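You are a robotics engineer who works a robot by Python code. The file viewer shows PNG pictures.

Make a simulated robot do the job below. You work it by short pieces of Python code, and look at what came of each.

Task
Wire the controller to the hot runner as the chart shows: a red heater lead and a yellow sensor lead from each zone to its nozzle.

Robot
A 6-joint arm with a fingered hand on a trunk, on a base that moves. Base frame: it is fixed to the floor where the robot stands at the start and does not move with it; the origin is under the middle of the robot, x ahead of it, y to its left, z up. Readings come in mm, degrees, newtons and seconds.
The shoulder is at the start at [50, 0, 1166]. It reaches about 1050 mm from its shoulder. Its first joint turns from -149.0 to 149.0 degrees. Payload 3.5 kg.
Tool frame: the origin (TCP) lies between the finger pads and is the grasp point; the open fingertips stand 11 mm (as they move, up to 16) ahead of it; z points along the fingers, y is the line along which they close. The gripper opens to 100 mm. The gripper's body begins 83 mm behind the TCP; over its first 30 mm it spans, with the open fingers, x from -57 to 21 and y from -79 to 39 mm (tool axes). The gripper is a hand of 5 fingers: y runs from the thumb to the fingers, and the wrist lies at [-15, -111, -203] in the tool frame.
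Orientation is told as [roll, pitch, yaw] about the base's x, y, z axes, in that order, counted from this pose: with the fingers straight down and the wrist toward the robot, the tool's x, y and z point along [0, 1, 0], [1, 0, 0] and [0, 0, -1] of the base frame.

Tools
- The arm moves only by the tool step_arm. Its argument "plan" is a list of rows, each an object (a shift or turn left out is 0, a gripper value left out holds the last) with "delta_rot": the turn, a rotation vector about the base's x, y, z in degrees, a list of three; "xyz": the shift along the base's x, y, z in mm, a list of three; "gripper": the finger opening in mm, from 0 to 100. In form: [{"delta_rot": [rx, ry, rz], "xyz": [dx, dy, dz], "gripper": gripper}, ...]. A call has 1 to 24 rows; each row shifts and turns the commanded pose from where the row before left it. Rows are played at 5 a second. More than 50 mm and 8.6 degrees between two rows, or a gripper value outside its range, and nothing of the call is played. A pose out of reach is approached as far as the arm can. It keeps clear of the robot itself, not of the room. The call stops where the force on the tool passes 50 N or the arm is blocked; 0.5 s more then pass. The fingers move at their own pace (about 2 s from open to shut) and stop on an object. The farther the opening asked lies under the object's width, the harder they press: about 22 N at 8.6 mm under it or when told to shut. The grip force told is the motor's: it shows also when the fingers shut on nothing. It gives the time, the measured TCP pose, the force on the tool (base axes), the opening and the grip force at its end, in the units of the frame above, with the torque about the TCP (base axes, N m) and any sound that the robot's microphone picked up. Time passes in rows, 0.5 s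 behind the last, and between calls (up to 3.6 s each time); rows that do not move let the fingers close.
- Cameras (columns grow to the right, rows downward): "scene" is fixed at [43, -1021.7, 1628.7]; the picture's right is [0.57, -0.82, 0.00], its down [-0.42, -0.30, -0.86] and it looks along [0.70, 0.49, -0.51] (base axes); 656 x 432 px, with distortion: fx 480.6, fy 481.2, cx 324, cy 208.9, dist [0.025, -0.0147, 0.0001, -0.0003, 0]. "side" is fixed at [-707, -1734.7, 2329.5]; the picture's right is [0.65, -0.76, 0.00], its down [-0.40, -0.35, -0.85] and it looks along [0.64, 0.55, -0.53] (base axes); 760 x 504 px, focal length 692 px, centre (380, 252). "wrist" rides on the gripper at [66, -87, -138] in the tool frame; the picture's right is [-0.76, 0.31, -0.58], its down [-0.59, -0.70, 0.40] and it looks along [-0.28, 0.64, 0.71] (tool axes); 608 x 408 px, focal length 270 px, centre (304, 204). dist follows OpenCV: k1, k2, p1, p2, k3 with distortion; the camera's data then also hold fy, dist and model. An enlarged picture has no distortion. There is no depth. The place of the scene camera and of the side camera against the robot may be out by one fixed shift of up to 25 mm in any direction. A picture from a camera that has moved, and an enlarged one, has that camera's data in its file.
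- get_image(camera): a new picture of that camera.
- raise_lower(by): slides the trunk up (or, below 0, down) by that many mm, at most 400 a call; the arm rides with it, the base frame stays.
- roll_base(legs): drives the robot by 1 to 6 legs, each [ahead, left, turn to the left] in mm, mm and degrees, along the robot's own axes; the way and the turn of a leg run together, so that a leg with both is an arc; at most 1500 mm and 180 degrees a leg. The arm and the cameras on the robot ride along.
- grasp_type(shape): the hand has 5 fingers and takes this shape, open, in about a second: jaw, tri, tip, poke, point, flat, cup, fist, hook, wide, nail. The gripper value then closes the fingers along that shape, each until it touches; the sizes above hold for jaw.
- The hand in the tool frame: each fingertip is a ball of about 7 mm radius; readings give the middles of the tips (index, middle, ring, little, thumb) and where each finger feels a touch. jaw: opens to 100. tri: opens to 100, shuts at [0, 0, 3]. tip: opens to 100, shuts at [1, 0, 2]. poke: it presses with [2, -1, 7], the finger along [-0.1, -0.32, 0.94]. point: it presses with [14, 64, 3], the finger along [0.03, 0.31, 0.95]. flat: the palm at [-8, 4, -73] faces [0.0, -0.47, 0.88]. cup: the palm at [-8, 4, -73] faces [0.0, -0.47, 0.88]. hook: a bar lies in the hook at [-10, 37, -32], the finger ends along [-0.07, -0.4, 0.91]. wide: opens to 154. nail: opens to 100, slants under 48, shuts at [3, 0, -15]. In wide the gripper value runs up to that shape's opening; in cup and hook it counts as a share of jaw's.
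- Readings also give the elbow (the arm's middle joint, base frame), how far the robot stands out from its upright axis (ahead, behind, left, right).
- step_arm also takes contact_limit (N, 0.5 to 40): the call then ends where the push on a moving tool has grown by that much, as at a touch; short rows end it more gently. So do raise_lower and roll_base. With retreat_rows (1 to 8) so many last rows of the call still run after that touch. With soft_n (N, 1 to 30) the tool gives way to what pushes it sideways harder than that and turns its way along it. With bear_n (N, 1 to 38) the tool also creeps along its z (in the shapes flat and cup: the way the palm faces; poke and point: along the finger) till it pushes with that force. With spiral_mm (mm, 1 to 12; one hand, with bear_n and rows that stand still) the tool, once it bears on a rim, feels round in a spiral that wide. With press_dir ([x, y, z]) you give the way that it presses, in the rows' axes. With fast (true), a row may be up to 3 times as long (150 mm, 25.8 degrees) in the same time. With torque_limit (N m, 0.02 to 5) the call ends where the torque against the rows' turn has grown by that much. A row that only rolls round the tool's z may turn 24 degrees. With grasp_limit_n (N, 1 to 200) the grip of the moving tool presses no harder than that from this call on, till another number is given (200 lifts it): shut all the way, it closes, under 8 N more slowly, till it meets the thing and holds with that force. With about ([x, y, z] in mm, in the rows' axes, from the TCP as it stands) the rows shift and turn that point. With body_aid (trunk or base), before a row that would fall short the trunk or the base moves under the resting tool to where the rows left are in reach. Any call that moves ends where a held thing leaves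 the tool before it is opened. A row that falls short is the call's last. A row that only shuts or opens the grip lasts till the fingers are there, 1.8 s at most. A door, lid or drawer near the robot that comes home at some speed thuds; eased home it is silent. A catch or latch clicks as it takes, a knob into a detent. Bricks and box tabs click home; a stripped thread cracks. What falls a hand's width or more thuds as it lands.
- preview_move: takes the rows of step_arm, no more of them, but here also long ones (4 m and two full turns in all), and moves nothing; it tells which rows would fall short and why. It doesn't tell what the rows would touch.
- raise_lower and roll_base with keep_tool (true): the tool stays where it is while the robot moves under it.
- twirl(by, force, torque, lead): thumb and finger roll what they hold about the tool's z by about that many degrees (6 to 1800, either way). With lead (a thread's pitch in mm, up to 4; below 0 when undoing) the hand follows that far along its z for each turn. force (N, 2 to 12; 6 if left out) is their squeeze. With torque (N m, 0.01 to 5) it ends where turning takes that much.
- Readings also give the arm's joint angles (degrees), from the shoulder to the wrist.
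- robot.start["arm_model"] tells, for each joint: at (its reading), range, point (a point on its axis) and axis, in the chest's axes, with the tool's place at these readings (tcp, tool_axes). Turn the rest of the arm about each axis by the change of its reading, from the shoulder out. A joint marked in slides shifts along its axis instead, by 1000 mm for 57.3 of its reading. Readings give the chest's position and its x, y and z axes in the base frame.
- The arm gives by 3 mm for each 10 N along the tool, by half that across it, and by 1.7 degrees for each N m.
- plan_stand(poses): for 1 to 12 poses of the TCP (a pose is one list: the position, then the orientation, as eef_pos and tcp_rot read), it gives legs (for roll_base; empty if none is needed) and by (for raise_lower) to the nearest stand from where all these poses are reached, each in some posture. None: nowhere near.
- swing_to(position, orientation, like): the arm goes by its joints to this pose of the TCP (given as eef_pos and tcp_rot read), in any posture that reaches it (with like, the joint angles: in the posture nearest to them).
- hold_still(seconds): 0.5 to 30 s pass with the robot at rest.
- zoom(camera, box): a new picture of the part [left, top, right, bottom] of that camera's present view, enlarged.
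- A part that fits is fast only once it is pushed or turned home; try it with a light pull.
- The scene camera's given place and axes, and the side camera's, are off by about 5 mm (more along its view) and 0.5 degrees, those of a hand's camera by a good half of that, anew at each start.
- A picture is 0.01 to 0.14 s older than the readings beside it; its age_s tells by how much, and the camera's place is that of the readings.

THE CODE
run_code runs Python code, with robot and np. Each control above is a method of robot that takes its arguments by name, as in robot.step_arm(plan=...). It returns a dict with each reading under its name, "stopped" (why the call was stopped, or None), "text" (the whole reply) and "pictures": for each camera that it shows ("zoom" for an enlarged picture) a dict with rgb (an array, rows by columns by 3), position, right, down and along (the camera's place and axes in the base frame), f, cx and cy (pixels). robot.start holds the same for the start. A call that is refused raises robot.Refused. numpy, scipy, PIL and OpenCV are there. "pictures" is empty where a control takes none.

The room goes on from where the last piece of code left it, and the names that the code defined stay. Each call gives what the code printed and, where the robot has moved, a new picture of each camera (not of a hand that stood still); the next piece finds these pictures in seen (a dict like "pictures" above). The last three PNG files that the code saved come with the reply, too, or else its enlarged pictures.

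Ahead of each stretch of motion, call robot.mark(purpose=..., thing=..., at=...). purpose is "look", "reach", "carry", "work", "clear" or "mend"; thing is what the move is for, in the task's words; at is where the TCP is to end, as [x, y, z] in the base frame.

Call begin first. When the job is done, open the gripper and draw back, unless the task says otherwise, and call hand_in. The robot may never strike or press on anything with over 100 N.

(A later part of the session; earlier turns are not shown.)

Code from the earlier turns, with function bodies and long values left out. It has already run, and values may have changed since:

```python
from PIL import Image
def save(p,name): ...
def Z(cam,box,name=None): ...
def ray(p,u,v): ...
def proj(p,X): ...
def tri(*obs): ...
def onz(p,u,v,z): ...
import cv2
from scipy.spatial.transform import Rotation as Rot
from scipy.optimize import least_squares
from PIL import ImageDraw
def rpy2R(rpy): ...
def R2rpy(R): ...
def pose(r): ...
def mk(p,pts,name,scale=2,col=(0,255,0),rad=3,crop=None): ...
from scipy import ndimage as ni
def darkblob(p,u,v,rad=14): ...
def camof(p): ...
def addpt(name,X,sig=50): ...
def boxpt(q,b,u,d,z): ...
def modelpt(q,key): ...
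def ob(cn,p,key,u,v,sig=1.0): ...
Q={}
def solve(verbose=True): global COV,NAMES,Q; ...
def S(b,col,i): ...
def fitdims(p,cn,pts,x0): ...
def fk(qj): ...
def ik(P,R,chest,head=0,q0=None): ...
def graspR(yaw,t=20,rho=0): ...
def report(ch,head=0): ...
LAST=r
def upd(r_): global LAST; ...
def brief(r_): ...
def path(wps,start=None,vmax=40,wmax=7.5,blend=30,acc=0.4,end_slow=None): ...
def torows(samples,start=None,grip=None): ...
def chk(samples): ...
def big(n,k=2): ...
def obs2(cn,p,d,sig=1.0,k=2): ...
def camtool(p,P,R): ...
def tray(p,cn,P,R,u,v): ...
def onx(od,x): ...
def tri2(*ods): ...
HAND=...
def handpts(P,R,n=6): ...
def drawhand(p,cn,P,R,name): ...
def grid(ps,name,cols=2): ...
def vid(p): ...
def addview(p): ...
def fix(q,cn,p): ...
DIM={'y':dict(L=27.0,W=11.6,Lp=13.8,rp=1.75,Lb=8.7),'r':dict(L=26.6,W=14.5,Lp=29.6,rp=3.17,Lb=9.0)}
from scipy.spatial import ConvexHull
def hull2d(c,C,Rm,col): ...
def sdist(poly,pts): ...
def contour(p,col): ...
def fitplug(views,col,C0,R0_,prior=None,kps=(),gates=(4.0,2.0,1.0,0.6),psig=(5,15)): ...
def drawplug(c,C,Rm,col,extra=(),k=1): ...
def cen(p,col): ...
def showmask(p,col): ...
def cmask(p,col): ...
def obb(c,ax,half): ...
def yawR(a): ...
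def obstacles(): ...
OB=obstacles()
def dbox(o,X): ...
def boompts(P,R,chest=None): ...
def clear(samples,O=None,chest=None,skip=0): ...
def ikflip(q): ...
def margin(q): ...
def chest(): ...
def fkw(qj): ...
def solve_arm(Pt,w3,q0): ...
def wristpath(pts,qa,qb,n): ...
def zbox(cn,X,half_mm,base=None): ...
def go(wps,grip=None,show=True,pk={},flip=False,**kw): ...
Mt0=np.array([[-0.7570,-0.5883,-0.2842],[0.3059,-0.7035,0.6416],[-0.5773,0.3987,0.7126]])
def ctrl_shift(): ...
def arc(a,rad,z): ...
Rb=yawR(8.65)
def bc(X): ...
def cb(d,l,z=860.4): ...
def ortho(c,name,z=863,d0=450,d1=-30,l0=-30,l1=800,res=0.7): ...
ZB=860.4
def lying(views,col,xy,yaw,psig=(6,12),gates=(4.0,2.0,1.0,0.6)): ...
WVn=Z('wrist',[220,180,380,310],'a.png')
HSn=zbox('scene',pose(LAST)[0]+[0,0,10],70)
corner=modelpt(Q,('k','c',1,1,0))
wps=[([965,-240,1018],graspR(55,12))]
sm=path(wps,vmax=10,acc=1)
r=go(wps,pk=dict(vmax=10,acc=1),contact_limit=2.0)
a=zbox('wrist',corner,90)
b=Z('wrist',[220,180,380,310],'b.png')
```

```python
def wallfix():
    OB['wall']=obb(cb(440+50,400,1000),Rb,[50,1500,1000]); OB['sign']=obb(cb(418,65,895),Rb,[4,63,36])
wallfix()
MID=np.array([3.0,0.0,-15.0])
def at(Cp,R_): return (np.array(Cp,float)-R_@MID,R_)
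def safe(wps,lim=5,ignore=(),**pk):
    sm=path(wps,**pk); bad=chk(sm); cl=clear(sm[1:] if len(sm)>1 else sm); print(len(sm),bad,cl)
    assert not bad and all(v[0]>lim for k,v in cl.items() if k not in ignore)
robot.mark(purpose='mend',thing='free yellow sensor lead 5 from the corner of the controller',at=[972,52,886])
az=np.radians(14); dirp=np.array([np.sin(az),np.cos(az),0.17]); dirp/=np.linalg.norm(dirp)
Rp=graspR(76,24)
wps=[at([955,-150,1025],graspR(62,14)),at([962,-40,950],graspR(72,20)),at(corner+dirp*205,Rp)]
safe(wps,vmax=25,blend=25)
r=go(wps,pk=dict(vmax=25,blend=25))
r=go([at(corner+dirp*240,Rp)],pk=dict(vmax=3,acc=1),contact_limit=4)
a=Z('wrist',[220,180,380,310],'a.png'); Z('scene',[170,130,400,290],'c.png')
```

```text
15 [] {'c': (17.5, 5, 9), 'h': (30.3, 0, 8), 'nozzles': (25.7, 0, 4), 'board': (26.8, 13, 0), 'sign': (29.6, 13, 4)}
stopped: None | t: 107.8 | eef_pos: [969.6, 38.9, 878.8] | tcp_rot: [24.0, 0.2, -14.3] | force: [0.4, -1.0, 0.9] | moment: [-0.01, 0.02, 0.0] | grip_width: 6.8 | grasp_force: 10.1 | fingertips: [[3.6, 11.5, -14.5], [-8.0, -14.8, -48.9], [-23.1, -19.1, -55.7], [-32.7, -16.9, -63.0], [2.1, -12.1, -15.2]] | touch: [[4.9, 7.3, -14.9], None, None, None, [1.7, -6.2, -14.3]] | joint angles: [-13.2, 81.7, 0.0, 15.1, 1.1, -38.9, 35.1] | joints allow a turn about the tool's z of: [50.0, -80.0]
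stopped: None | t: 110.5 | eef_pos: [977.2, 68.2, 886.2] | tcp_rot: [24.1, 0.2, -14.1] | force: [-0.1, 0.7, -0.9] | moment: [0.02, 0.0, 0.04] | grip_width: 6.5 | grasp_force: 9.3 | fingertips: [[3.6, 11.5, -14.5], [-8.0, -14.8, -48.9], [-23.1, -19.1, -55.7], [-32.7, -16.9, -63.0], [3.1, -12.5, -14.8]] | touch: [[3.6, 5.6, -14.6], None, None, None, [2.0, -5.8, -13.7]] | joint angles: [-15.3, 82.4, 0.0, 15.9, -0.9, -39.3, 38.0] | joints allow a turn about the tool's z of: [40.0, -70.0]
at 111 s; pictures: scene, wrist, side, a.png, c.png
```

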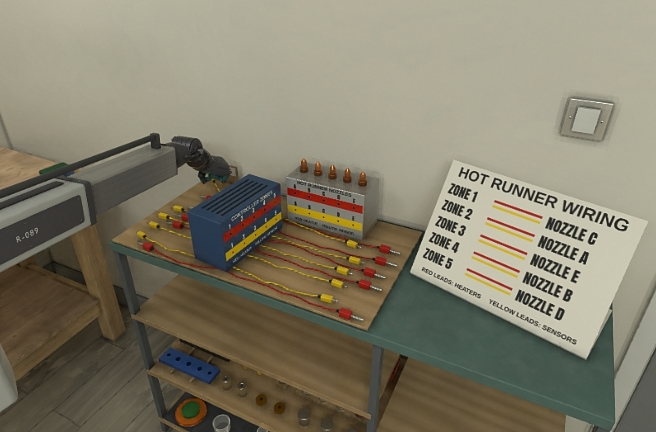

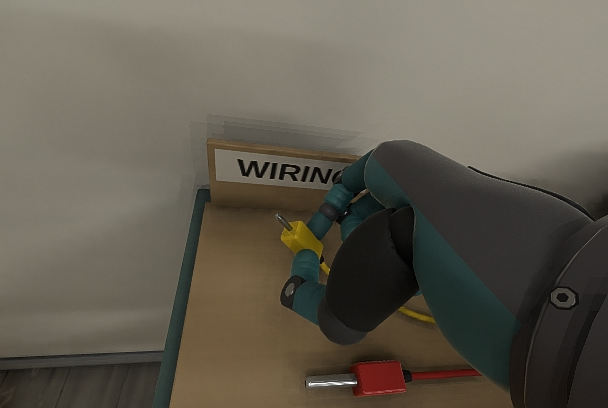

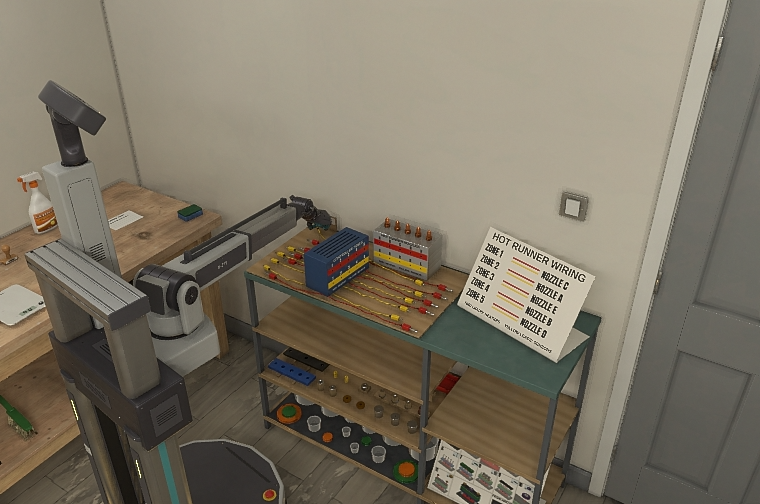

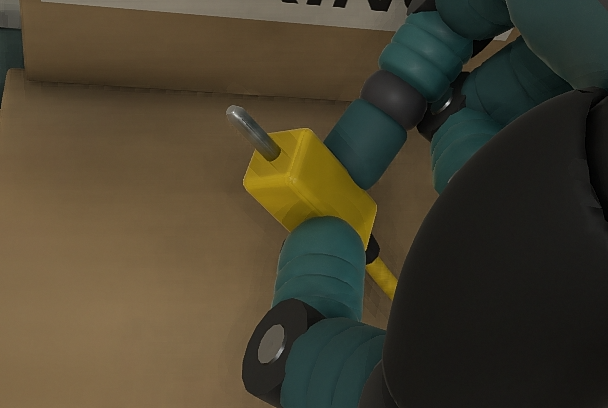

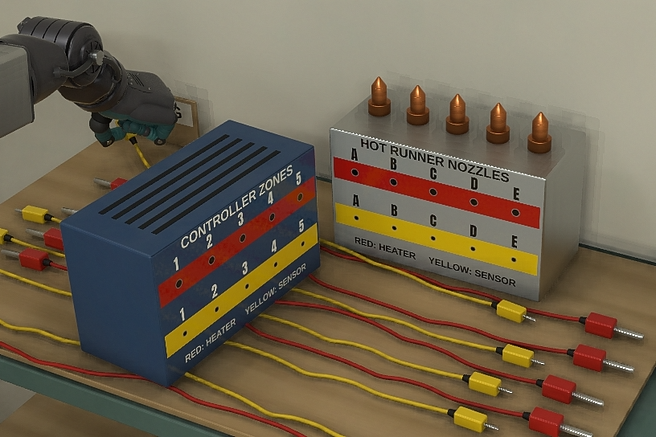

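```python
Pn,Rn=pose(LAST); Cn=Pn+Rn@MID; Rp=graspR(76,12); f_=yawR(76)[:,0]
wps=[at([*(Cn[:2]),ZB+22],Rp),at([*(Cn[:2]+6*f_[:2]),ZB+9],Rp)]
safe(wps,ignore=('board',),vmax=8)
r=go(wps,pk=dict(vmax=8,blend=3))
r=upd(robot.step_arm(plan=[{'xyz':[0,0,-1.0]}]*5,contact_limit=2.0)); brief(r)
Pn,Rn=pose(LAST); print(Pn+Rn@MID)
a=Z('wrist',[220,180,380,310],'a.png'); b=zbox('scene',Pn+Rn@MID,50); save(b,'b.png')
```

```text
6 [] {'board': (1.4, 4, 0), 'wall': (37.9, 4, 4), 'sign': (11.9, 4, 4)}
stopped: None | t: 112.0 | eef_pos: [979.1, 68.6, 855.4] | tcp_rot: [11.9, -0.5, -13.8] | force: [1.0, 0.2, 4.4] | moment: [-0.06, 0.01, -0.04] | grip_width: 6.5 | grasp_force: 10.4 | fingertips: [[3.6, 11.5, -14.5], [-8.0, -14.8, -48.9], [-23.1, -19.1, -55.7], [-32.7, -16.9, -63.0], [3.1, -12.5, -14.8]] | touch: [[3.9, 6.2, -14.7], None, None, None, [1.5, -6.0, -13.7]] | joint angles: [-17.9, 81.5, 0.0, 17.2, -14.7, -44.6, 42.7] | joints allow a turn about the tool's z of: [30.0, -70.0]
stopped: stopped in row 3: the force on the tool changed by as much as was asked; the commanded pose now lies on the row's line, as far along as the tool got | t: 113.2 | eef_pos: [978.5, 69.2, 856.1] | tcp_rot: [11.9, -0.4, -13.8] | force: [1.1, -0.3, 1.5] | moment: [-0.08, -0.01, 0.02] | grip_width: 6.4 | grasp_force: 9.3 | fingertips: [[3.6, 11.5, -14.5], [-8.0, -14.8, -48.9], [-23.1, -19.1, -55.7], [-32.7, -16.9, -63.0], [3.1, -12.5, -14.8]] | touch: [[4.3, 6.1, -15.7], None, None, None, [3.0, -6.2, -14.3]] | joint angles: [-18.0, 81.5, 0.0, 17.1, -14.7, -44.7, 42.8] | joints allow a turn about the tool's z of: [30.0, -70.0] | stopped in row 3: the force on the tool changed by as much as was asked; the commanded pose now lies on the row's line, as far along as the tool got
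[978.4  69.1 871.4]
at 113 s; pictures: scene, wrist, side, a.png, b.png
```

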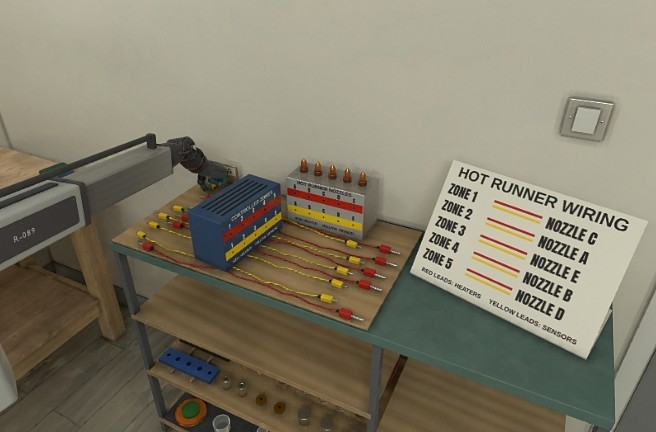

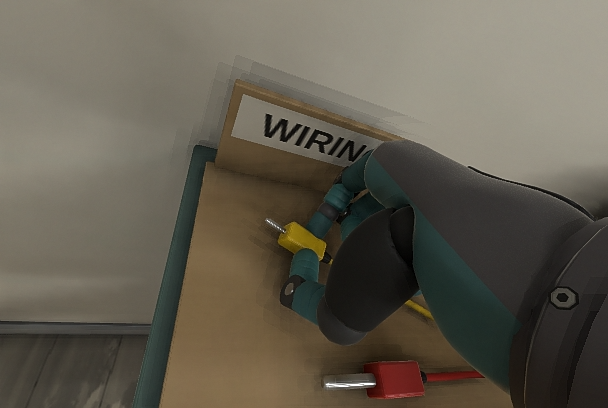

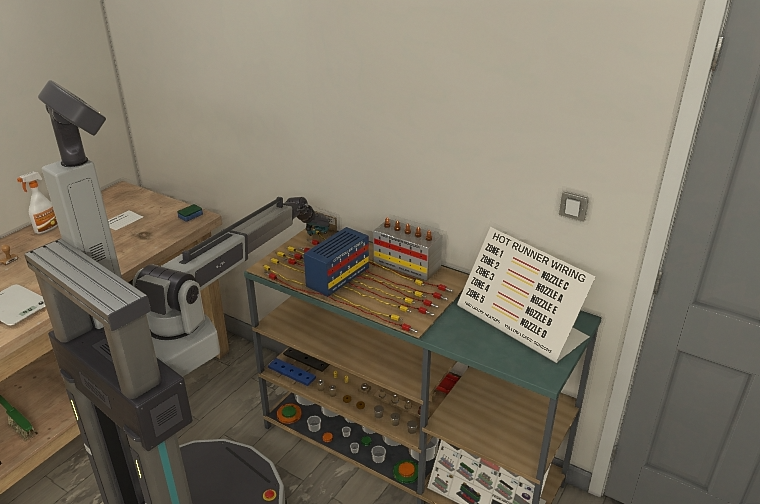

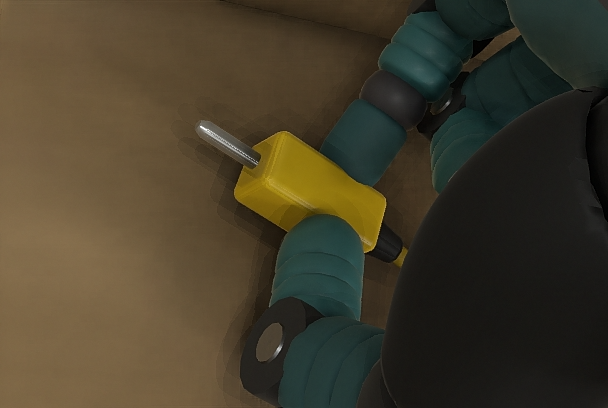

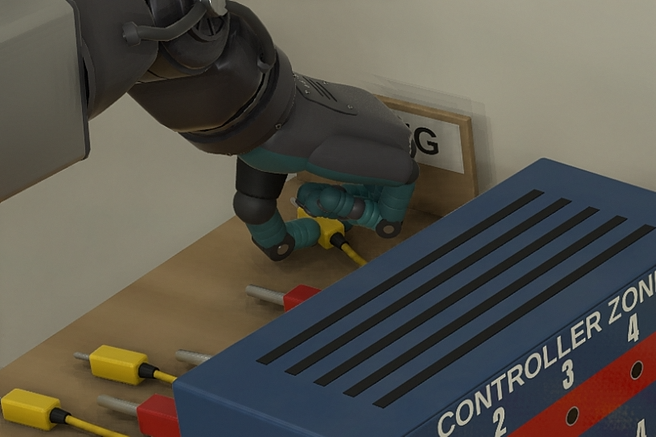

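```python
r=upd(robot.step_arm(plan=[{'xyz':[0,0,-1.5]}]*4,contact_limit=9.0)); brief(r)
Pn,Rn=pose(LAST); print(Pn+Rn@MID)
a=Z('wrist',[220,180,380,310],'a.png'); b=zbox('scene',Pn+Rn@MID,50); save(b,'b.png')
```

```text
stopped: None | t: 114.3 | eef_pos: [978.4, 69.8, 852.0] | tcp_rot: [11.9, -0.4, -13.8] | force: [-0.1, 0.9, 6.0] | moment: [-0.01, 0.02, 0.0] | grip_width: 6.1 | grasp_force: 9.9 | fingertips: [[3.6, 9.8, -15.1], [-8.0, -14.8, -48.9], [-23.1, -19.1, -55.7], [-32.7, -16.9, -63.0], [3.3, -11.6, -16.3]] | touch: [[2.7, 6.9, -13.3], None, None, None, [0.3, -6.2, -11.3]] | joint angles: [-18.0, 81.2, 0.0, 17.2, -14.8, -44.4, 43.0] | joints allow a turn about the tool's z of: [30.0, -60.0]
[978.3  69.7 867.3]
at 114 s; pictures: scene, wrist, side, a.png, b.png
```

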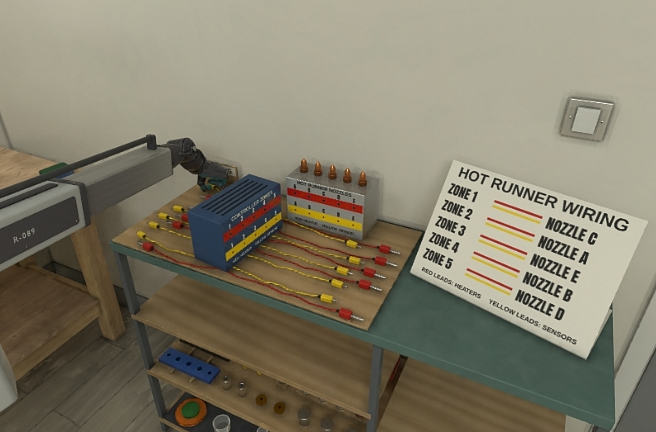

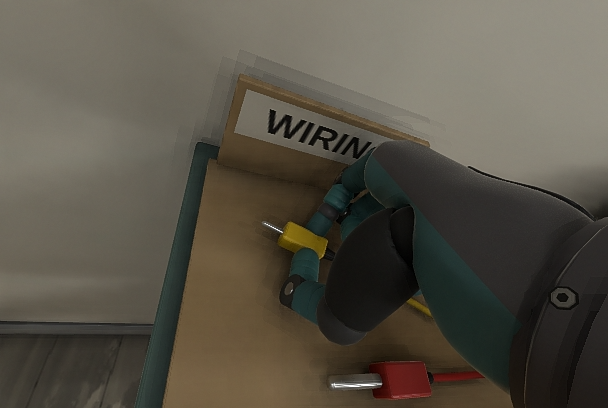

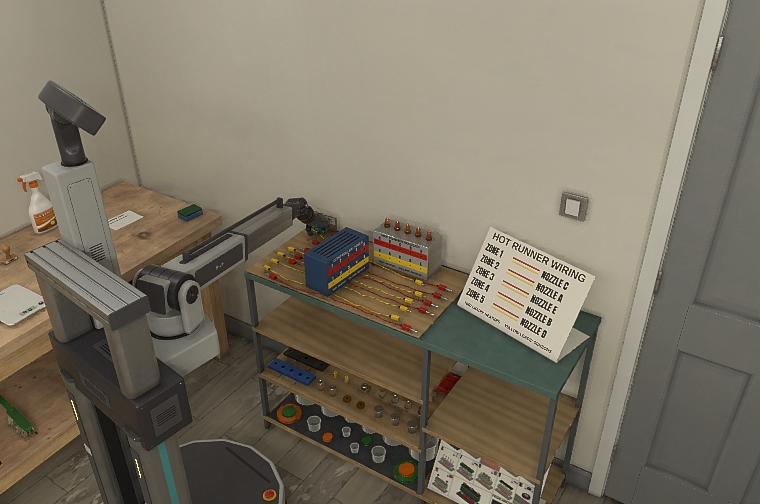

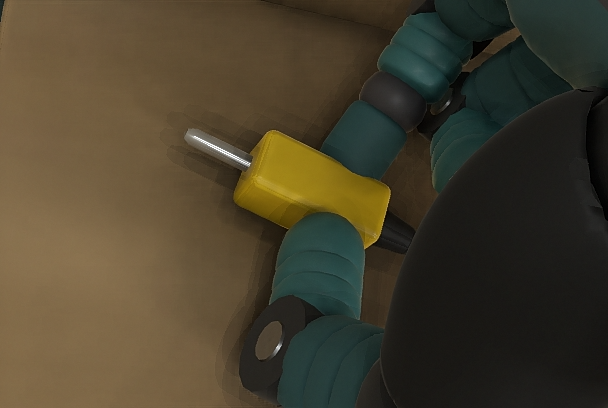

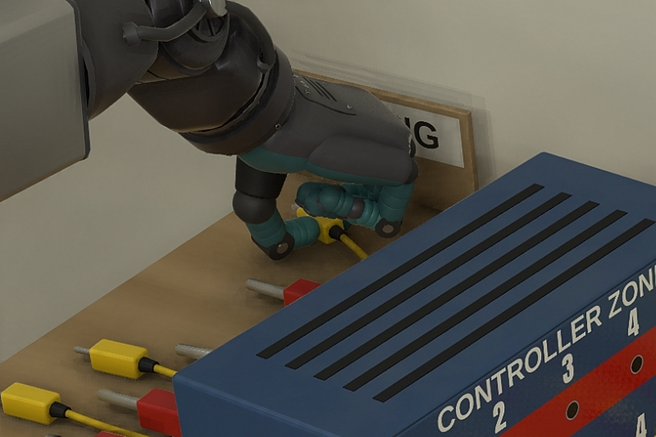

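```python
WVlev=a; Plev=pose(LAST)
robot.mark(purpose='carry',thing='yellow sensor lead 5 to nozzle E',at=[975,-467,890])
def facedir(b): return yawR(Q[b+'a']+90)[:,0]
dh=facedir('h'); Rh=graspR(Q['ha']+90,12)
Cpre=S('h','y',4)-dh*(30+29.5)
wps=[at([975,50,900],graspR(76,12)),at([955,-90,1030],graspR(70,12)),at([945,-200,1045],graspR(60,12)),at([935,-340,1045],graspR(40,12)),at([925,-475,1000],graspR(14,12)),at(Cpre+[0,0,25],Rh),at(Cpre,Rh)]
safe(wps,ignore=('board',),vmax=32,blend=20)
r=go(wps,pk=dict(vmax=32,blend=20))
WE=Z('wrist',[130,120,430,340],'a.png'); big('a.png'); WEp=Z('wrist',[230,195,350,290],'b.png'); Z('scene',[240,130,420,300],'c.png')
```

```text
25 [] {'c': (32.1, 9, 0), 'h': (21.9, 23, 16), 'nozzles': (31.8, 11, 4), 'board': (30.1, 0, 0), 'sign': (17.9, 0, 4)}
stopped: None | t: 120.2 | eef_pos: [934.9, -472.5, 887.8] | tcp_rot: [12.1, 0.2, -81.0] | force: [-0.8, 0.2, -1.2] | moment: [0.02, 0.0, 0.0] | grip_width: 5.6 | grasp_force: 10.3 | fingertips: [[3.6, 9.8, -15.1], [-8.0, -14.8, -48.9], [-23.1, -19.1, -55.7], [-32.7, -16.9, -63.0], [2.8, -11.6, -14.6]] | touch: [[2.4, 7.0, -14.3], None, None, None, [1.8, -5.5, -12.9]] | joint angles: [13.4, 83.8, 0.0, 16.3, -33.6, -62.3, 82.0] | joints allow a turn about the tool's z of: [30.0, -130.0]
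at 120 s; pictures: scene, wrist, side, a.png, b.png, c.png
```

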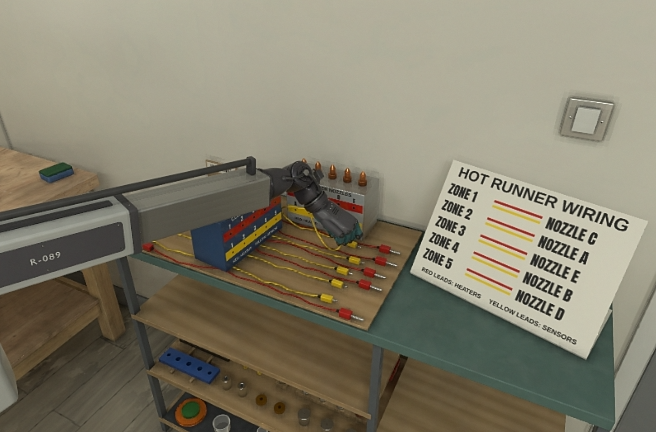

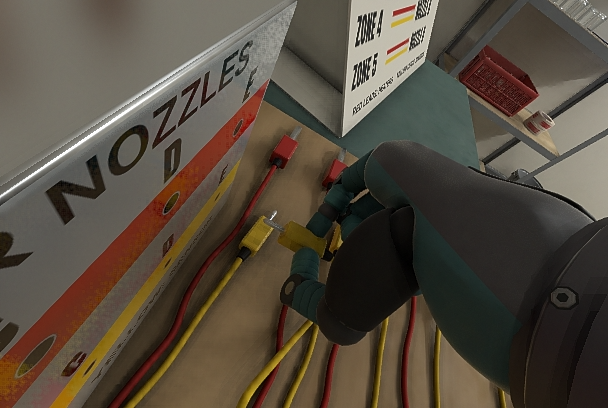

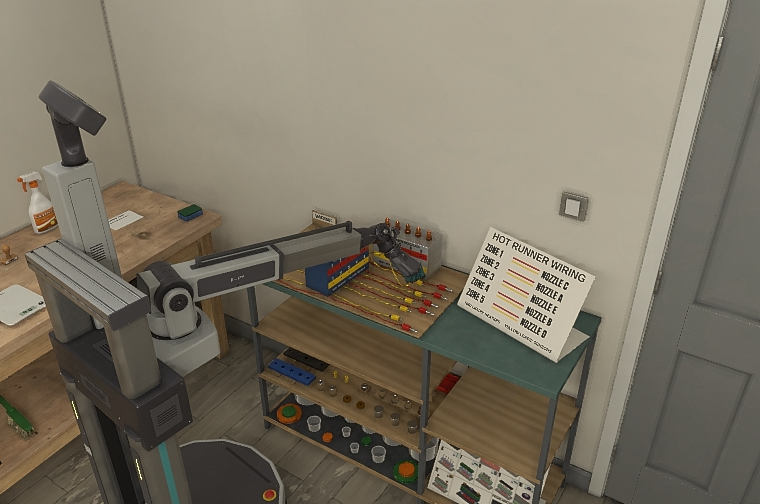

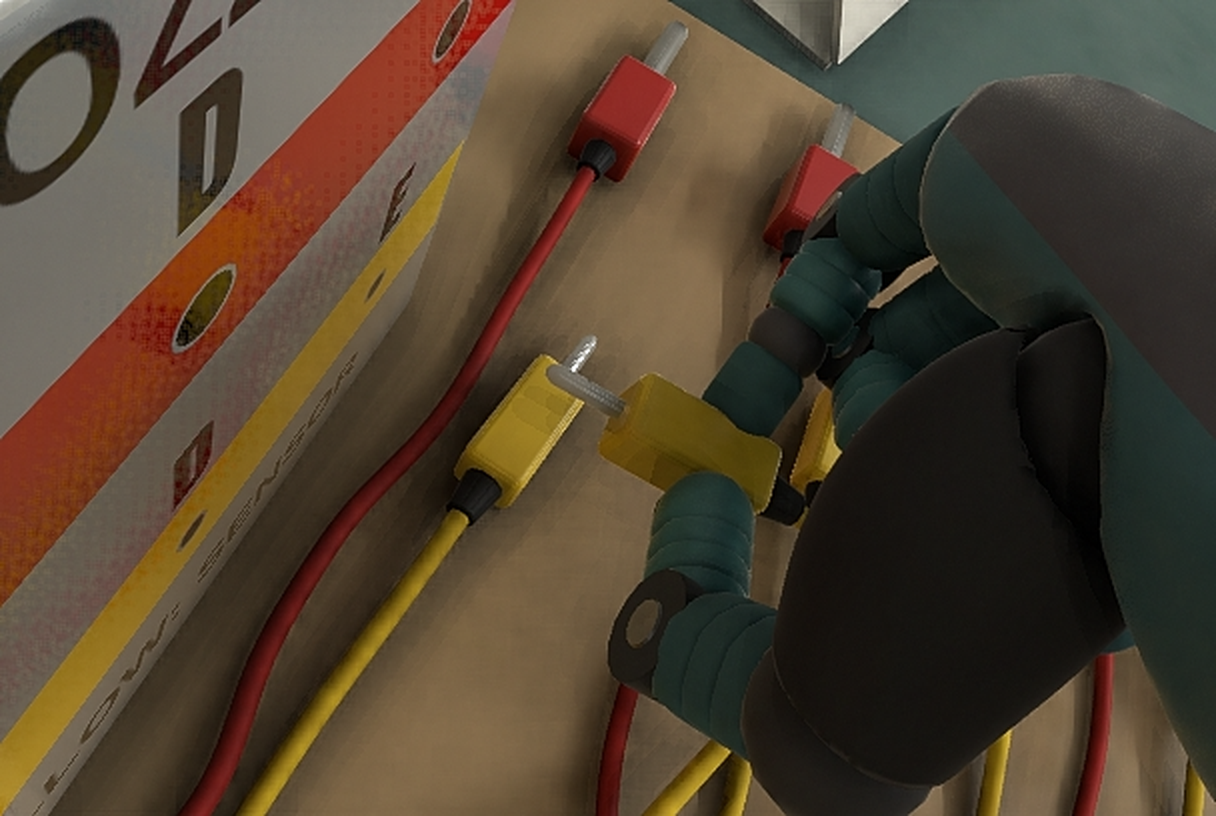

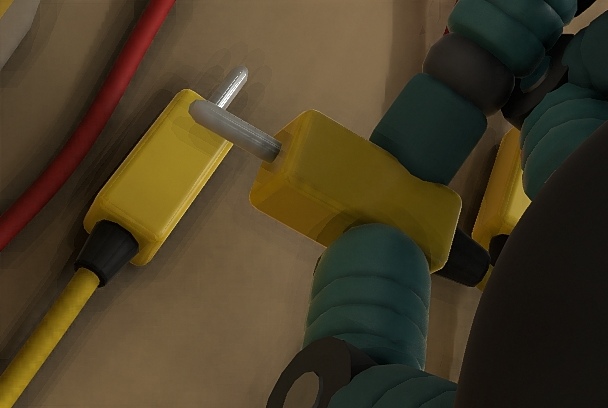

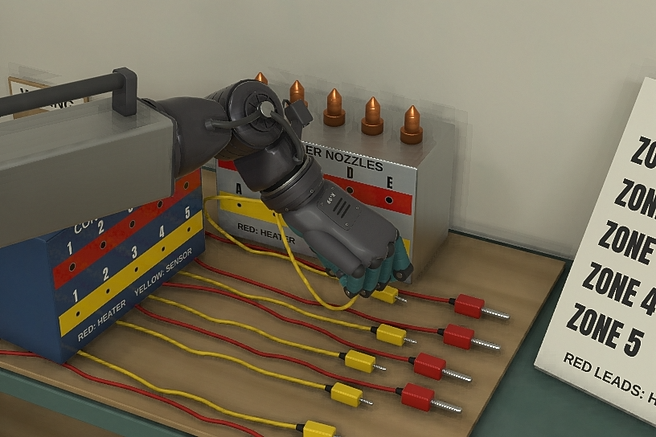

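```python
WE0=seen['wrist']; PE=pose(LAST)
socks=[('y',4),('y',3),('r',4),('r',3),('r',2),('y',2)]
ZS={k:zbox('wrist',S('h',*k),8,WE0) for k in socks}
def drawsock(c,b,col,i,shift=np.zeros(3)):
    im=Image.fromarray(np.asarray(c['rgb']).astype(np.uint8)); dr=ImageDraw.Draw(im); U=yawR(Q[b+'a'])[:,0]
    for rad in ({'y':2.6,'r':4.0}[col],):
        th=np.linspace(0,2*np.pi,25); uv=proj(c,S(b,col,i)+shift+rad*(np.cos(th)[:,None]*U+np.sin(th)[:,None]*np.array([0,0,1])))
        dr.line([tuple(x) for x in uv],fill=(0,255,0))
    return np.array(im)
grid([drawsock(fix(Q,'wrist',ZS[k]),'h',*k) for k in socks],'a.png',cols=3)
```

```text
at 120 s; pictures: a.png
```

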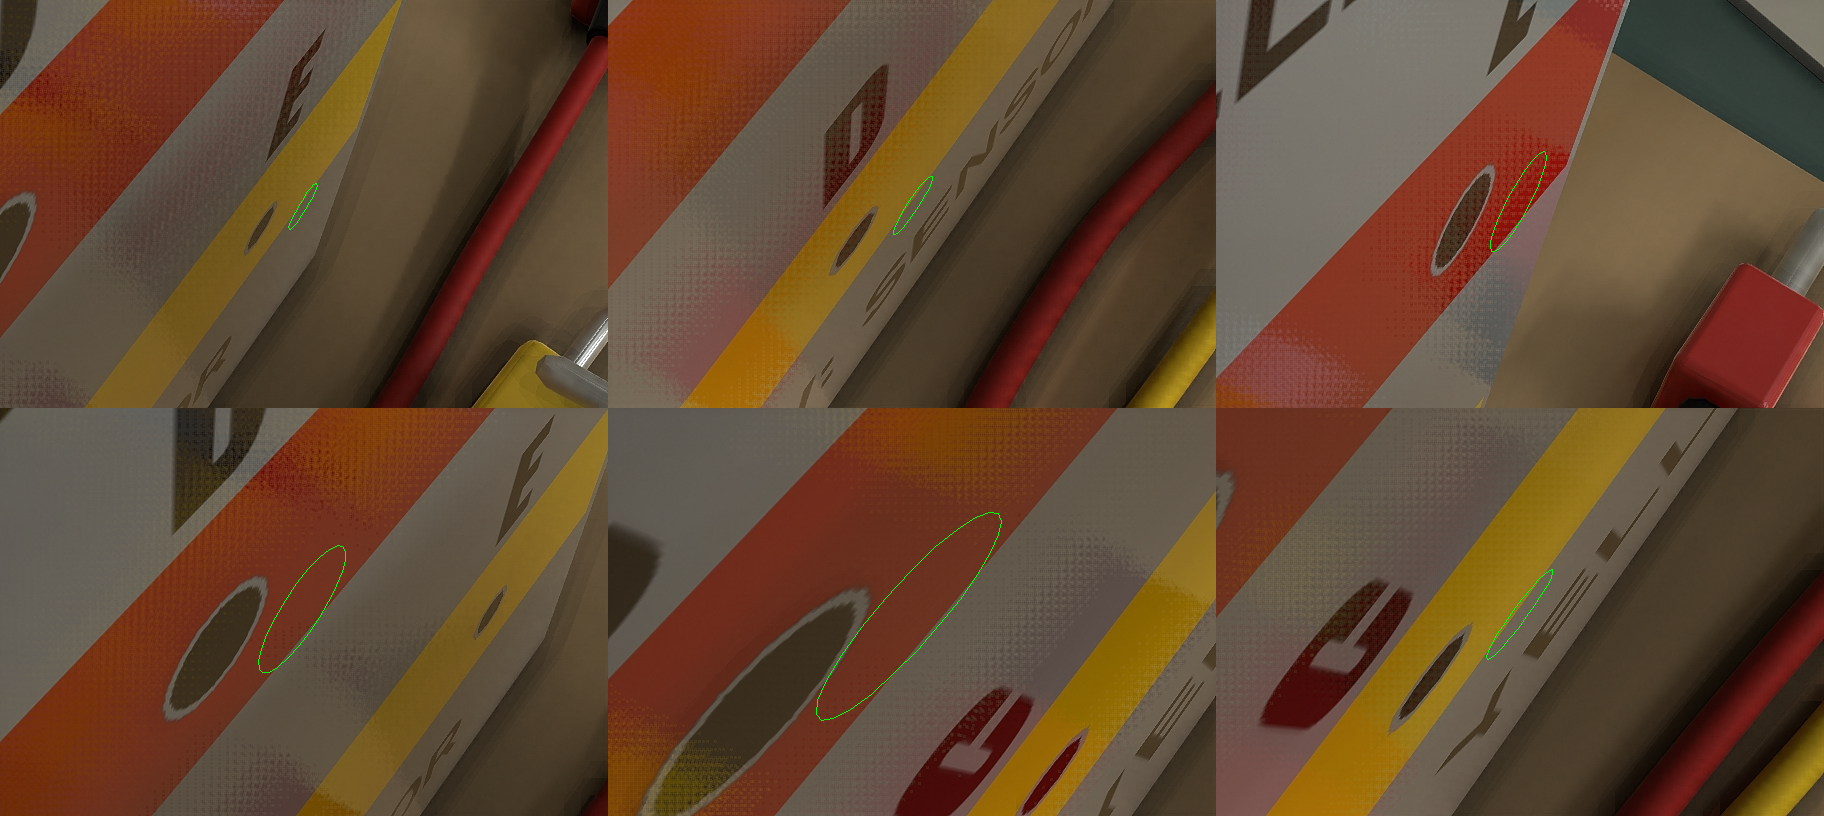

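```python
RIN={'y':2.45,'r':3.85}
def circ(b,col,i,rad,shift=0,n=48):
    U=yawR(Q[b+'a'])[:,0]; th=np.linspace(0,2*np.pi,n,endpoint=False)
    return S(b,col,i)+shift+rad*(np.cos(th)[:,None]*U+np.sin(th)[:,None]*np.array([0,0,1]))
def polyc(uv):
    x,y=uv.T; x2,y2=np.roll(x,-1),np.roll(y,-1); cr=x*y2-x2*y; A=cr.sum()/2
    return np.array([((x+x2)*cr).sum(),((y+y2)*cr).sum()])/(6*A)
def rast(uv,shape,ss=4):
    m=np.zeros((shape[0]*ss,shape[1]*ss),np.uint8); cv2.fillPoly(m,[np.round((uv*ss-0.5)*16).astype(np.int32)],255,shift=4)
    return cv2.resize(m,(shape[1],shape[0]),interpolation=cv2.INTER_AREA).astype(np.float32)/255
def findsock(c,b,col,i,shift=0,rng=9):
    ui=proj(c,circ(b,col,i,RIN[col],shift)); uo=proj(c,circ(b,col,i,RIN[col]+3.5,shift))
    lo=np.floor(uo.min(0)).astype(int)-1; hi=np.ceil(uo.max(0)).astype(int)+1; sh=(hi-lo)[::-1]
    if sh.max()>700: return None
    mi=rast(ui-lo,sh); mo=rast(uo-lo,sh); T=(mo-mi); T=T/T.sum()-mi/mi.sum()
    g=np.log(np.asarray(c['rgb'])[...,0].astype(np.float32)+15)
    ppm=c['f']/((S(b,col,i)-c['position'])@c['along']); R_=int(rng*ppm); pad=R_+int(sh.max())+700
    gp=cv2.copyMakeBorder(g,pad,pad,pad,pad,cv2.BORDER_REPLICATE)
    x0,y0=lo+pad-R_
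    if x0<0 or y0<0: return None
    win=gp[y0:y0+sh[0]+2*R_,x0:x0+sh[1]+2*R_]
    sc=cv2.matchTemplate(win,T,cv2.TM_CCORR)
    # the surround must be the stripe's colour
    rgb=np.asarray(c['rgb']).astype(np.float32); st=np.clip((rgb[...,0]-rgb[...,2])/(rgb[...,0]+rgb[...,2]+1)/0.45,0,1)
    sp=cv2.copyMakeBorder(st,pad,pad,pad,pad,cv2.BORDER_REPLICATE)[y0:y0+sh[0]+2*R_,x0:x0+sh[1]+2*R_]
    ring=(mo-mi)/(mo-mi).sum(); sc2=sc*cv2.matchTemplate(sp,ring,cv2.TM_CCORR)**3
    j,k=np.unravel_index(sc2.argmax(),sc.shape)
    w=sc[max(j-3,0):j+4,max(k-3,0):k+4]; jj,kk=np.unravel_index(w.argmax(),w.shape); j,k=max(j-3,0)+jj,max(k-3,0)+kk
    if not(1<j<sc.shape[0]-2 and 1<k<sc.shape[1]-2): return None
    w=sc[j-2:j+3,k-2:k+3]; w=np.clip(w-(w.max()-0.08*abs(w.max())),0,None); yy,xx=np.mgrid[-2:3,-2:3]
    d=np.array([k+(w*xx).sum()/w.sum()-R_,j+(w*yy).sum()/w.sum()-R_])
    uv=proj(c,S(b,col,i)+shift)+d; H_,W_=g.shape
    if not((ui+d).min()>-3 and (ui+d)[:,0].max()<W_+3 and (ui+d)[:,1].max()<H_+3): return None
    return uv,float(sc[j,k])
def pnp(cams,b,verbose=True):
    """cams: {(col,i):corrected cam}; returns the shift of the box as seen, and the observations"""
    shift=np.zeros(3)
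    for rng in (9,2.5):
        obs={k:findsock(c,b,*k,shift,rng) for k,c in cams.items()}; obs={k:v for k,v in obs.items() if v and v[1]>0.12}
        def f(x):
            Rr=Rot.from_rotvec(np.radians(x[3:])).as_matrix(); o=next(iter(cams.values()))['position']
            return np.concatenate([(proj(cams[k],o+Rr@(S(b,*k)+x[:3]-o))-v[0])/1.0 for k,v in obs.items()]+[x[:3]/6,x[3:]/0.15])
        s=least_squares(f,np.zeros(6),loss='soft_l1'); shift=s.x[:3]
    if verbose: print('shift',s.x.round(2).tolist(),{k:(round(v[1],2),rr.round(1).tolist()) for (k,v),rr in zip(obs.items(),s.fun[:2*len(obs)].reshape(-1,2))})
    o=next(iter(cams.values()))['position']; Rr=Rot.from_rotvec(np.radians(s.x[3:])).as_matrix()
    return (lambda X:o+Rr@(X+s.x[:3]-o)),obs
cams={k:fix(Q,'wrist',ZS[k]) for k in socks}
Tf,obsE=pnp(cams,'h')
grid([drawsock(cams[k],'h',*k,shift=Tf(S('h',*k))-S('h',*k))[100:310,180:430] for k in socks],'a.png',cols=3)
print(camtool(WE0,*PE)[0])
```

```text
shift [1.64, 3.66, -0.32, 0.33, 0.07, 0.06] {('y', 4): (0.45, [-1.7, 0.9]), ('y', 3): (0.55, [-0.1, -0.3]), ('r', 4): (0.54, [-0.2, 1.3]), ('r', 3): (0.52, [4.6, -3.9]), ('r', 2): (0.43, [-0.9, 1.1]), ('y', 2): (0.77, [1.2, -3.2])}
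[  66.6  -85.7 -137.7]
at 120 s; pictures: a.png
```

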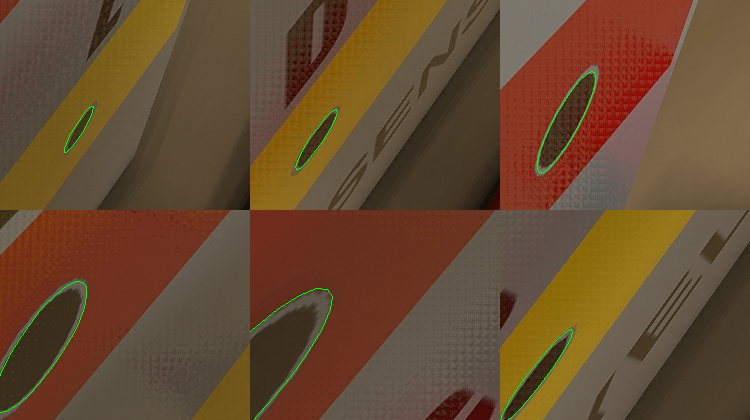

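```python
addview(WE0)
for k,v in obsE.items(): ob('wrist',ZS[k],('s','h',*k),*v[0],1.2)
solve()
print([round(float(Q[f'{vid(WE0)}_t{i}']),1) for i in range(3)],[round(float(Q[f'{vid(WE0)}_r{i}']),2) for i in range(3)])
def samp(im,pts): return np.stack([ni.map_coordinates(im[...,k],[pts[...,1]-0.5,pts[...,0]-0.5],order=1,mode='nearest') for k in range(3)],-1)
def pinedges(c,C,Rm,col,gate):
    """outside-in search for the pin's two sides and its end; returns points with their side"""
    d=DIM[col]; im=ni.gaussian_filter(np.asarray(c['rgb']).astype(float),(0.6,0.6,0)); A=Rm[:,0]; out=[]
    ppm=c['f']/((C+A*20-c['position'])@c['along']); g=max(gate*ppm,3.0); ts=np.arange(g,-g-3,-0.25)
    def scan(p0,n):
        pr=samp(im,p0+ts[:,None]*n); ref=samp(im,p0+np.array([g+0.5,g+1.5])[:,None]*n).mean(0)
        ch=lambda x:np.concatenate([x/(x.sum(-1,keepdims=True)+1e-6)*250,np.log(x.mean(-1,keepdims=True)+8)*25],-1)
        dd=np.linalg.norm(ch(pr)-ch(ref),axis=-1); k=np.argmax(dd>9)
        if dd[k]<=9 or k==0: return None
        top=dd[k:k+10].max(); k=np.argmax(dd>top/2); return p0+ts[k]*n
    for s_ in np.arange(1.0,d['Lp']-2.0,0.6 if col=='y' else 1.0):
        X=C+A*(d['L']/2+s_); N=np.cross(A,X-c['position']); N/=np.linalg.norm(N)
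        for sg in (1,-1):
            p0=proj(c,X+sg*N*d['rp']); n=proj(c,X+sg*N*(d['rp']+0.1))-p0; n/=np.linalg.norm(n); e=scan(p0,n)
            if e is not None: out.append((sg,s_,e))
    X=C+A*(d['L']/2+d['Lp']); N=np.cross(A,X-c['position']); N/=np.linalg.norm(N)
    for o_ in (-0.25,0,0.25):
        p0=proj(c,X+N*o_*d['rp']); n=proj(c,X+A+N*o_*d['rp'])-p0; n/=np.linalg.norm(n); e=scan(p0,n)
        if e is not None: out.append((0,o_,e))
    return out
def pinres(c,C,Rm,col,ed):
    d=DIM[col]; A=Rm[:,0]; res=[]
    if not ed: return np.zeros(0)
    sg=np.array([e[0] for e in ed]); s_=np.array([e[1] for e in ed]); E=np.array([e[2] for e in ed])
    X0=C+A*(d['L']/2); X1=X0+A*d['Lp']; N=np.cross(A,X1-c['position']); N/=np.linalg.norm(N)
    X=np.where(sg[:,None]==0,X1+N*s_[:,None]*d['rp'],X0+A*s_[:,None]+sg[:,None]*N*d['rp'])
    p0=proj(c,X); t=proj(c,X+A*0.1)-p0; t/=np.linalg.norm(t,axis=1,keepdims=True); dv=E-p0
    vd=(X1-c['position']); vd/=np.linalg.norm(vd); ext=abs(vd@A)*d['rp']*0.55*c['f']/((X1-c['position'])@c['along'])
    return np.where(sg==0,((dv*t).sum(1)-ext)*2,dv[:,0]*t[:,1]-dv[:,1]*t[:,0])
def fitplug(views,col,C0,R0_,prior=None,kps=(),gates=(3.0,1.5,0.8,0.5),psig=(5,15),pin=True,info=None):
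    d=DIM[col]; cons=[contour(c,col) for c in views]; x=np.zeros(6)
    def PR(x): return C0+x[:3],Rot.from_rotvec(np.radians(x[3:])).as_matrix()@R0_
    for gate in gates:
        C,Rm=PR(x); sel=[]
        for c,(pts,n) in zip(views,cons):
            ppm=c['f']/((C-c['position'])@c['along']); poly,rpx=hull2d(c,C,Rm,col)
            ed=pinedges(c,C,Rm,col,min(gate,1.5)) if pin and gate<=1.5 and ppm*d['rp']>2.5 else []
            if len(pts):
                near=np.linalg.norm(pts-poly.mean(0),axis=1)<25*ppm; pts,n=pts[near],n[near]
            if len(pts):
                sd=sdist(poly,pts)-rpx; gn=(sdist(poly,pts+n*0.5)-sdist(poly,pts-n*0.5))
                pts=pts[(np.abs(sd)<max(gate*ppm,1.5))&(gn>(0.6 if gate>1.5 else 0.9))]
            sel.append((pts,ppm,ed))
        def f(x):
            C,Rm=PR(x); res=[]
            for c,(pts,ppm,ed) in zip(views,sel):
                sg=max(0.7,gate*ppm*0.2)
                if len(pts):
                    poly,rpx=hull2d(c,C,Rm,col); res.append((sdist(poly,pts)-rpx)/sg/2.0)
                res.append(pinres(c,C,Rm,col,ed)/sg/1.2)
            for vi,k,u,v,s in kps:
                X=C+Rm[:,0]*((d['L']/2+d['Lp']) if k=='tip' else -(d['L']/2+d['Lb']))
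                res.append((proj(views[vi],X)-[u,v])/s)
            m=np.concatenate(res) if res else np.zeros(0); m=np.sign(m)*np.sqrt(0.5*np.log1p(m**2/0.5))
            return np.concatenate([m,x/np.repeat(psig,3)]+([np.atleast_1d(prior(C,Rm))] if prior else []))
        s=least_squares(f,x); x=s.x
    C,Rm=PR(x)
    if info is not None: info.update(sel=sel,cost=s.cost,cov=np.linalg.inv(s.jac.T@s.jac))
    return C,Rm,[(len(p_),len(e)) for p_,_,e in sel]
def drawfit(c,C,Rm,col,info=None,vi=0,k=2,extra=(),half=30):
    d=DIM[col]; im=Image.fromarray(np.asarray(c['rgb']).astype(np.uint8)); im=im.resize((int(im.width*k),int(im.height*k)),Image.LANCZOS); dr=ImageDraw.Draw(im)
    poly,rpx=hull2d(c,C,Rm,col); th=np.linspace(0,2*np.pi,16); pp=(poly[:,None]+rpx*np.stack([np.cos(th),np.sin(th)],1)).reshape(-1,2); pp=pp[ConvexHull(pp).vertices]*k
    dr.line([tuple(x) for x in pp]+[tuple(pp[0])],fill=(0,255,255))
    A=Rm[:,0]; X0=C+A*d['L']/2; X1=X0+A*d['Lp']; N=np.cross(A,X1-c['position']); N*=d['rp']/np.linalg.norm(N)
    dr.line([tuple(proj(c,X)*k) for X in (X0+N,X1+N,X1-N,X0-N)],fill=(255,0,255))
    if info:
        for e in info['sel'][vi][2]: u,v=e[2]*k; dr.point([u,v],fill=(0,255,0))
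    for X_ in [C-A*(d['L']/2+d['Lb']),X0]+list(extra):
        u,v=proj(c,X_)*k; dr.ellipse([u-2,v-2,u+2,v+2],fill=(0,255,0))
    u,v=proj(c,C+A*d['Lp']*0.3)*k; h=half*k*c['f']/((C-c['position'])@c['along'])
    return np.array(im.crop([int(u-h),int(v-h*0.7),int(u+h),int(v+h*0.7)]))
def toolcam(p):
    """the wrist camera in the tool frame"""
    o=dict(p); t=np.array([Q[f'wrist_t{i}'] for i in range(3)]); M=Mt0n@Rot.from_rotvec(np.radians([Q[f'wrist_r{i}'] for i in range(3)])).as_matrix()
    o.update(position=np.array([65.6,-86.5,-137.9])+Mt0n@t,right=M[:,0],down=M[:,1],along=M[:,2]); return o
u_,_,v_=np.linalg.svd(Mt0); Mt0n=u_@v_
def Rplug(t): return Rot.from_euler('y',-t,degrees=True).as_matrix()
def angs(Rm): return np.array([np.degrees(np.arcsin(Rm[2,0])),np.degrees(np.arctan2(Rm[1,0],Rm[0,0])),np.degrees(np.arcsin(Rm[2,1]))])
outs=[]
for nm,p_,C0_ in (('pick',WVn,[4,3,-14]),('lev',WVlev,[5,0,-14]),('E',WEp,[5,0,-14])):
    inf={}; c=toolcam(p_); C,Rm,n=fitplug([c],'y',np.array(C0_,float),Rplug(12),info=inf)
    print(nm,C,angs(Rm),'tip',C+Rm[:,0]*27.3,n,round(inf['cost'],1),np.sqrt(np.diag(inf['cov']))); outs.append(drawfit(c,C,Rm,'y',inf))
grid(outs,'a.png')
```

```text
z0=859.97±0.49 cx=806.65±0.56 cy=-276.96±0.51 ca=2.88±0.09 hx=981.57±0.71 hy=-373.26±0.58 ha=-81.24±0.08 s=44.95±0.06 zr=99.33±0.32 zy=44.39±0.32 W=238.21±0.60 H=144.23±0.40 Dc=109.00±0.42 Dh=107.98±1.50 sh_t0=4.93±5.51 sh_t1=-12.88±4.93 sh_t2=-2.26±4.86 scene_t0=-1.05±3.67 scene_r0=-0.48±0.05 scene_t1=-2.21±3.67 scene_r1=-0.08±0.07 scene_t2=5.99±6.59 scene_r2=-0.07±0.04 side_t0=2.97±3.77 side_r0=-0.24±0.06 side_t1=3.04±3.75 side_r1=-0.36±0.08 side_t2=-7.78±6.72 side_r2=0.12±0.04 wrist_t0=-0.71±0.47 wrist_r0=-0.03±0.07 wrist_t1=0.60±0.45 wrist_r1=0.02±0.07 wrist_t2=-5.12±0.61 wrist_r2=0.10±0.08
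rms 0.85 [('wrist', "('b', 'rt2', 7.2)", [2.8, 2.4]), ('scene', "('b', 'FL', 0)", [-0.0, -2.8]), ('wrist', "('b', 'yt3', 5.75)", [5.0, 1.3]), ('wrist', "('b', 'yt4', 5.75)", [3.6, 2.0]), ('wrist', "('b', 'yt3', 5.75)", [2.9, 1.1]), ('wrist', "('s', 'h', 'r', 3)", [3.0, -2.2]), ('wrist', "('s', 'h', 'y', 2)", [1.5, -3.2])]
[1.4, -0.7, 0.3] [0.17, 0.13, 0.05]
pick [  8.9  -4.5 -21.7] [16.   1.   9.9] tip [ 35.1  -4.  -14.2] [(312, 38)] 53.4 [0.2 0.2 0.3 2.9 1.  1.3]
lev [ 10.   -5.6 -19.5] [16.3 -0.1  9.7] tip [ 36.2  -5.6 -11.8] [(276, 38)] 44.8 [0.1 0.2 0.3 2.5 0.9 1.1]
E [  9.6  -4.4 -18.2] [-0.7 -7.2  3.4] tip [ 36.7  -7.8 -18.5] [(357, 33)] 66.1 [0.1 0.2 0.3 0.8 0.6 0.5]
at 120 s; pictures: a.png
```

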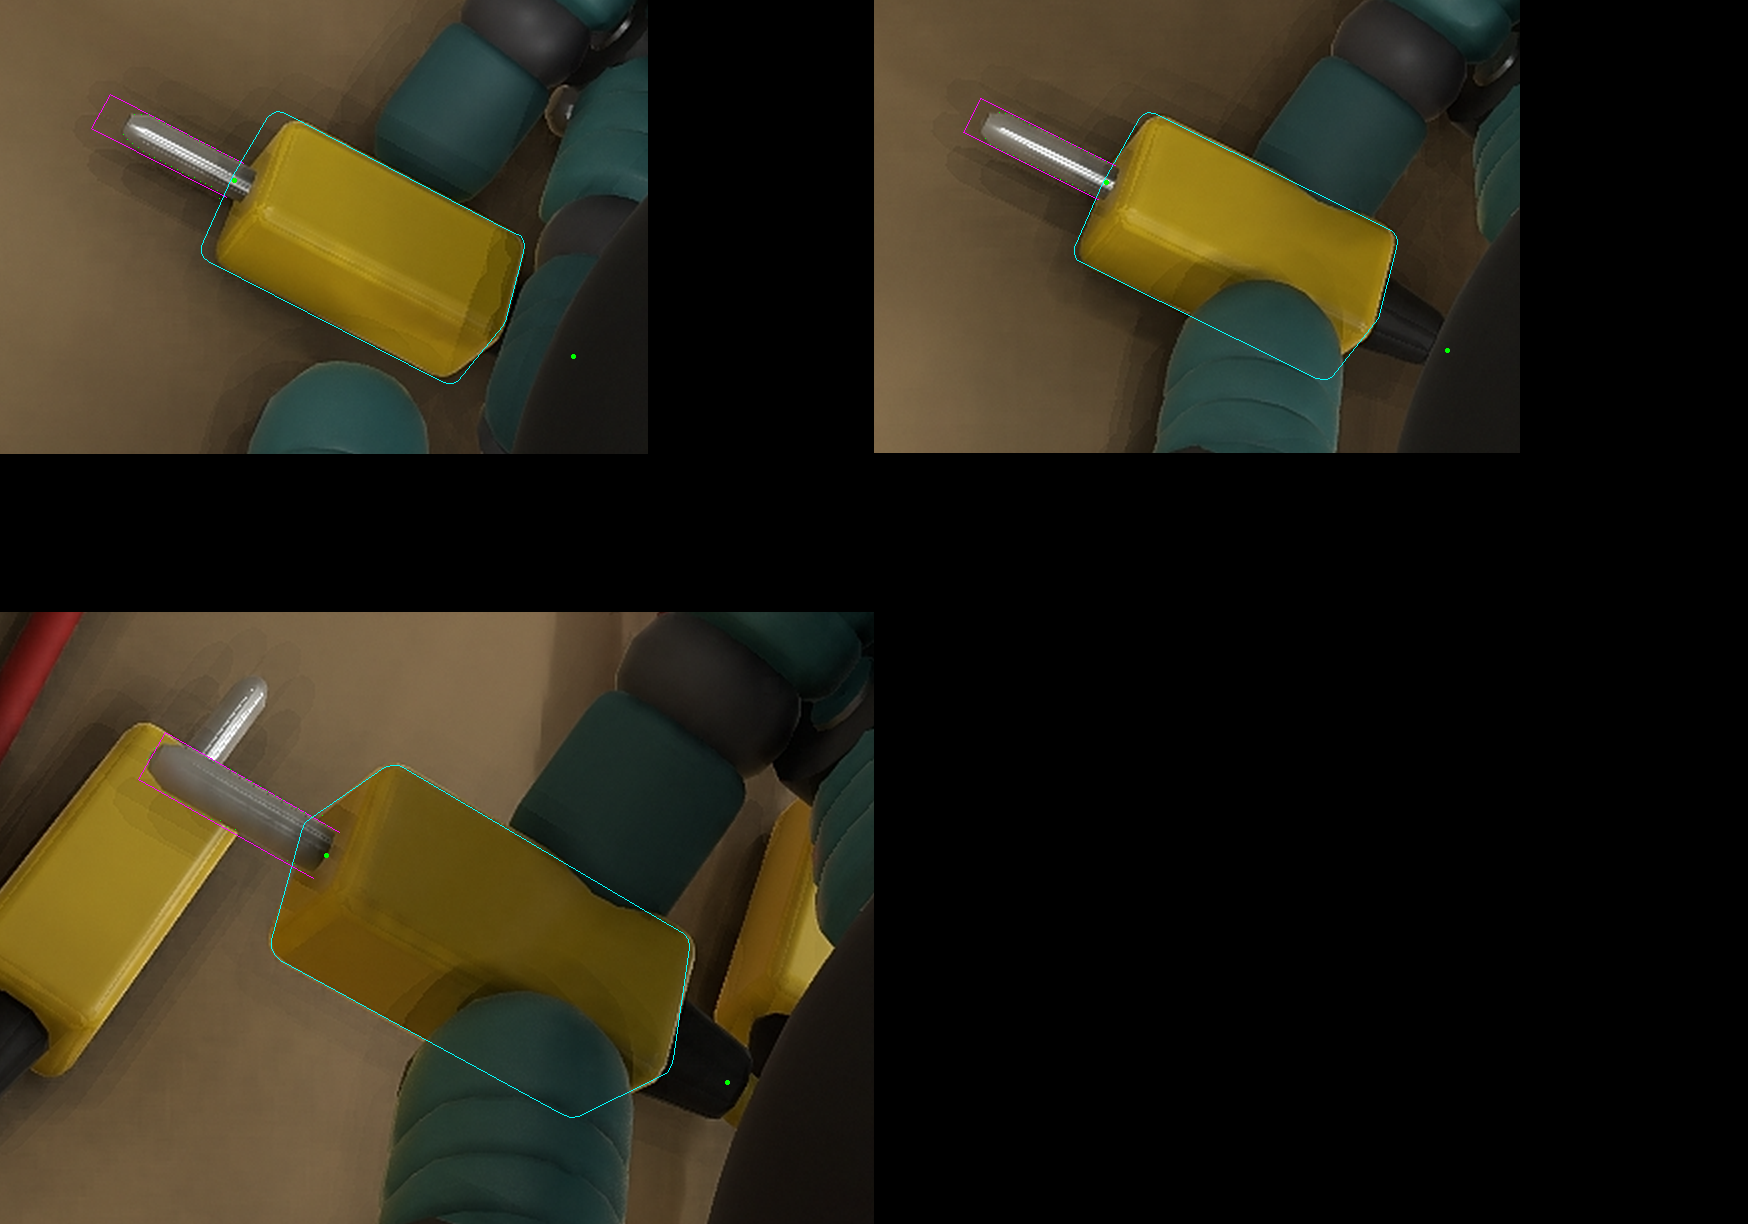

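```python
def yel(p):
    im=ni.gaussian_filter(np.asarray(p['rgb']).astype(float),(0.6,0.6,0)); return (im[...,1]-im[...,2])/(im[...,1]+im[...,2]+1e-6)
outs=[]
for p_ in (WVn,WEp):
    outs.append(showmask(p_,'y')); outs.append(np.repeat(np.clip(yel(p_)*280,0,255).astype(np.uint8)[...,None],3,2))
grid(outs,'a.png')
print(WVn['f'],WEp['f'])
Image.fromarray(np.asarray(WVn['rgb']).astype(np.uint8)).crop([190,100,430,280]).resize((1200,900),Image.BICUBIC).save('b.png')
```

```text
846.5 1158.3
at 120 s; pictures: a.png, b.png
```

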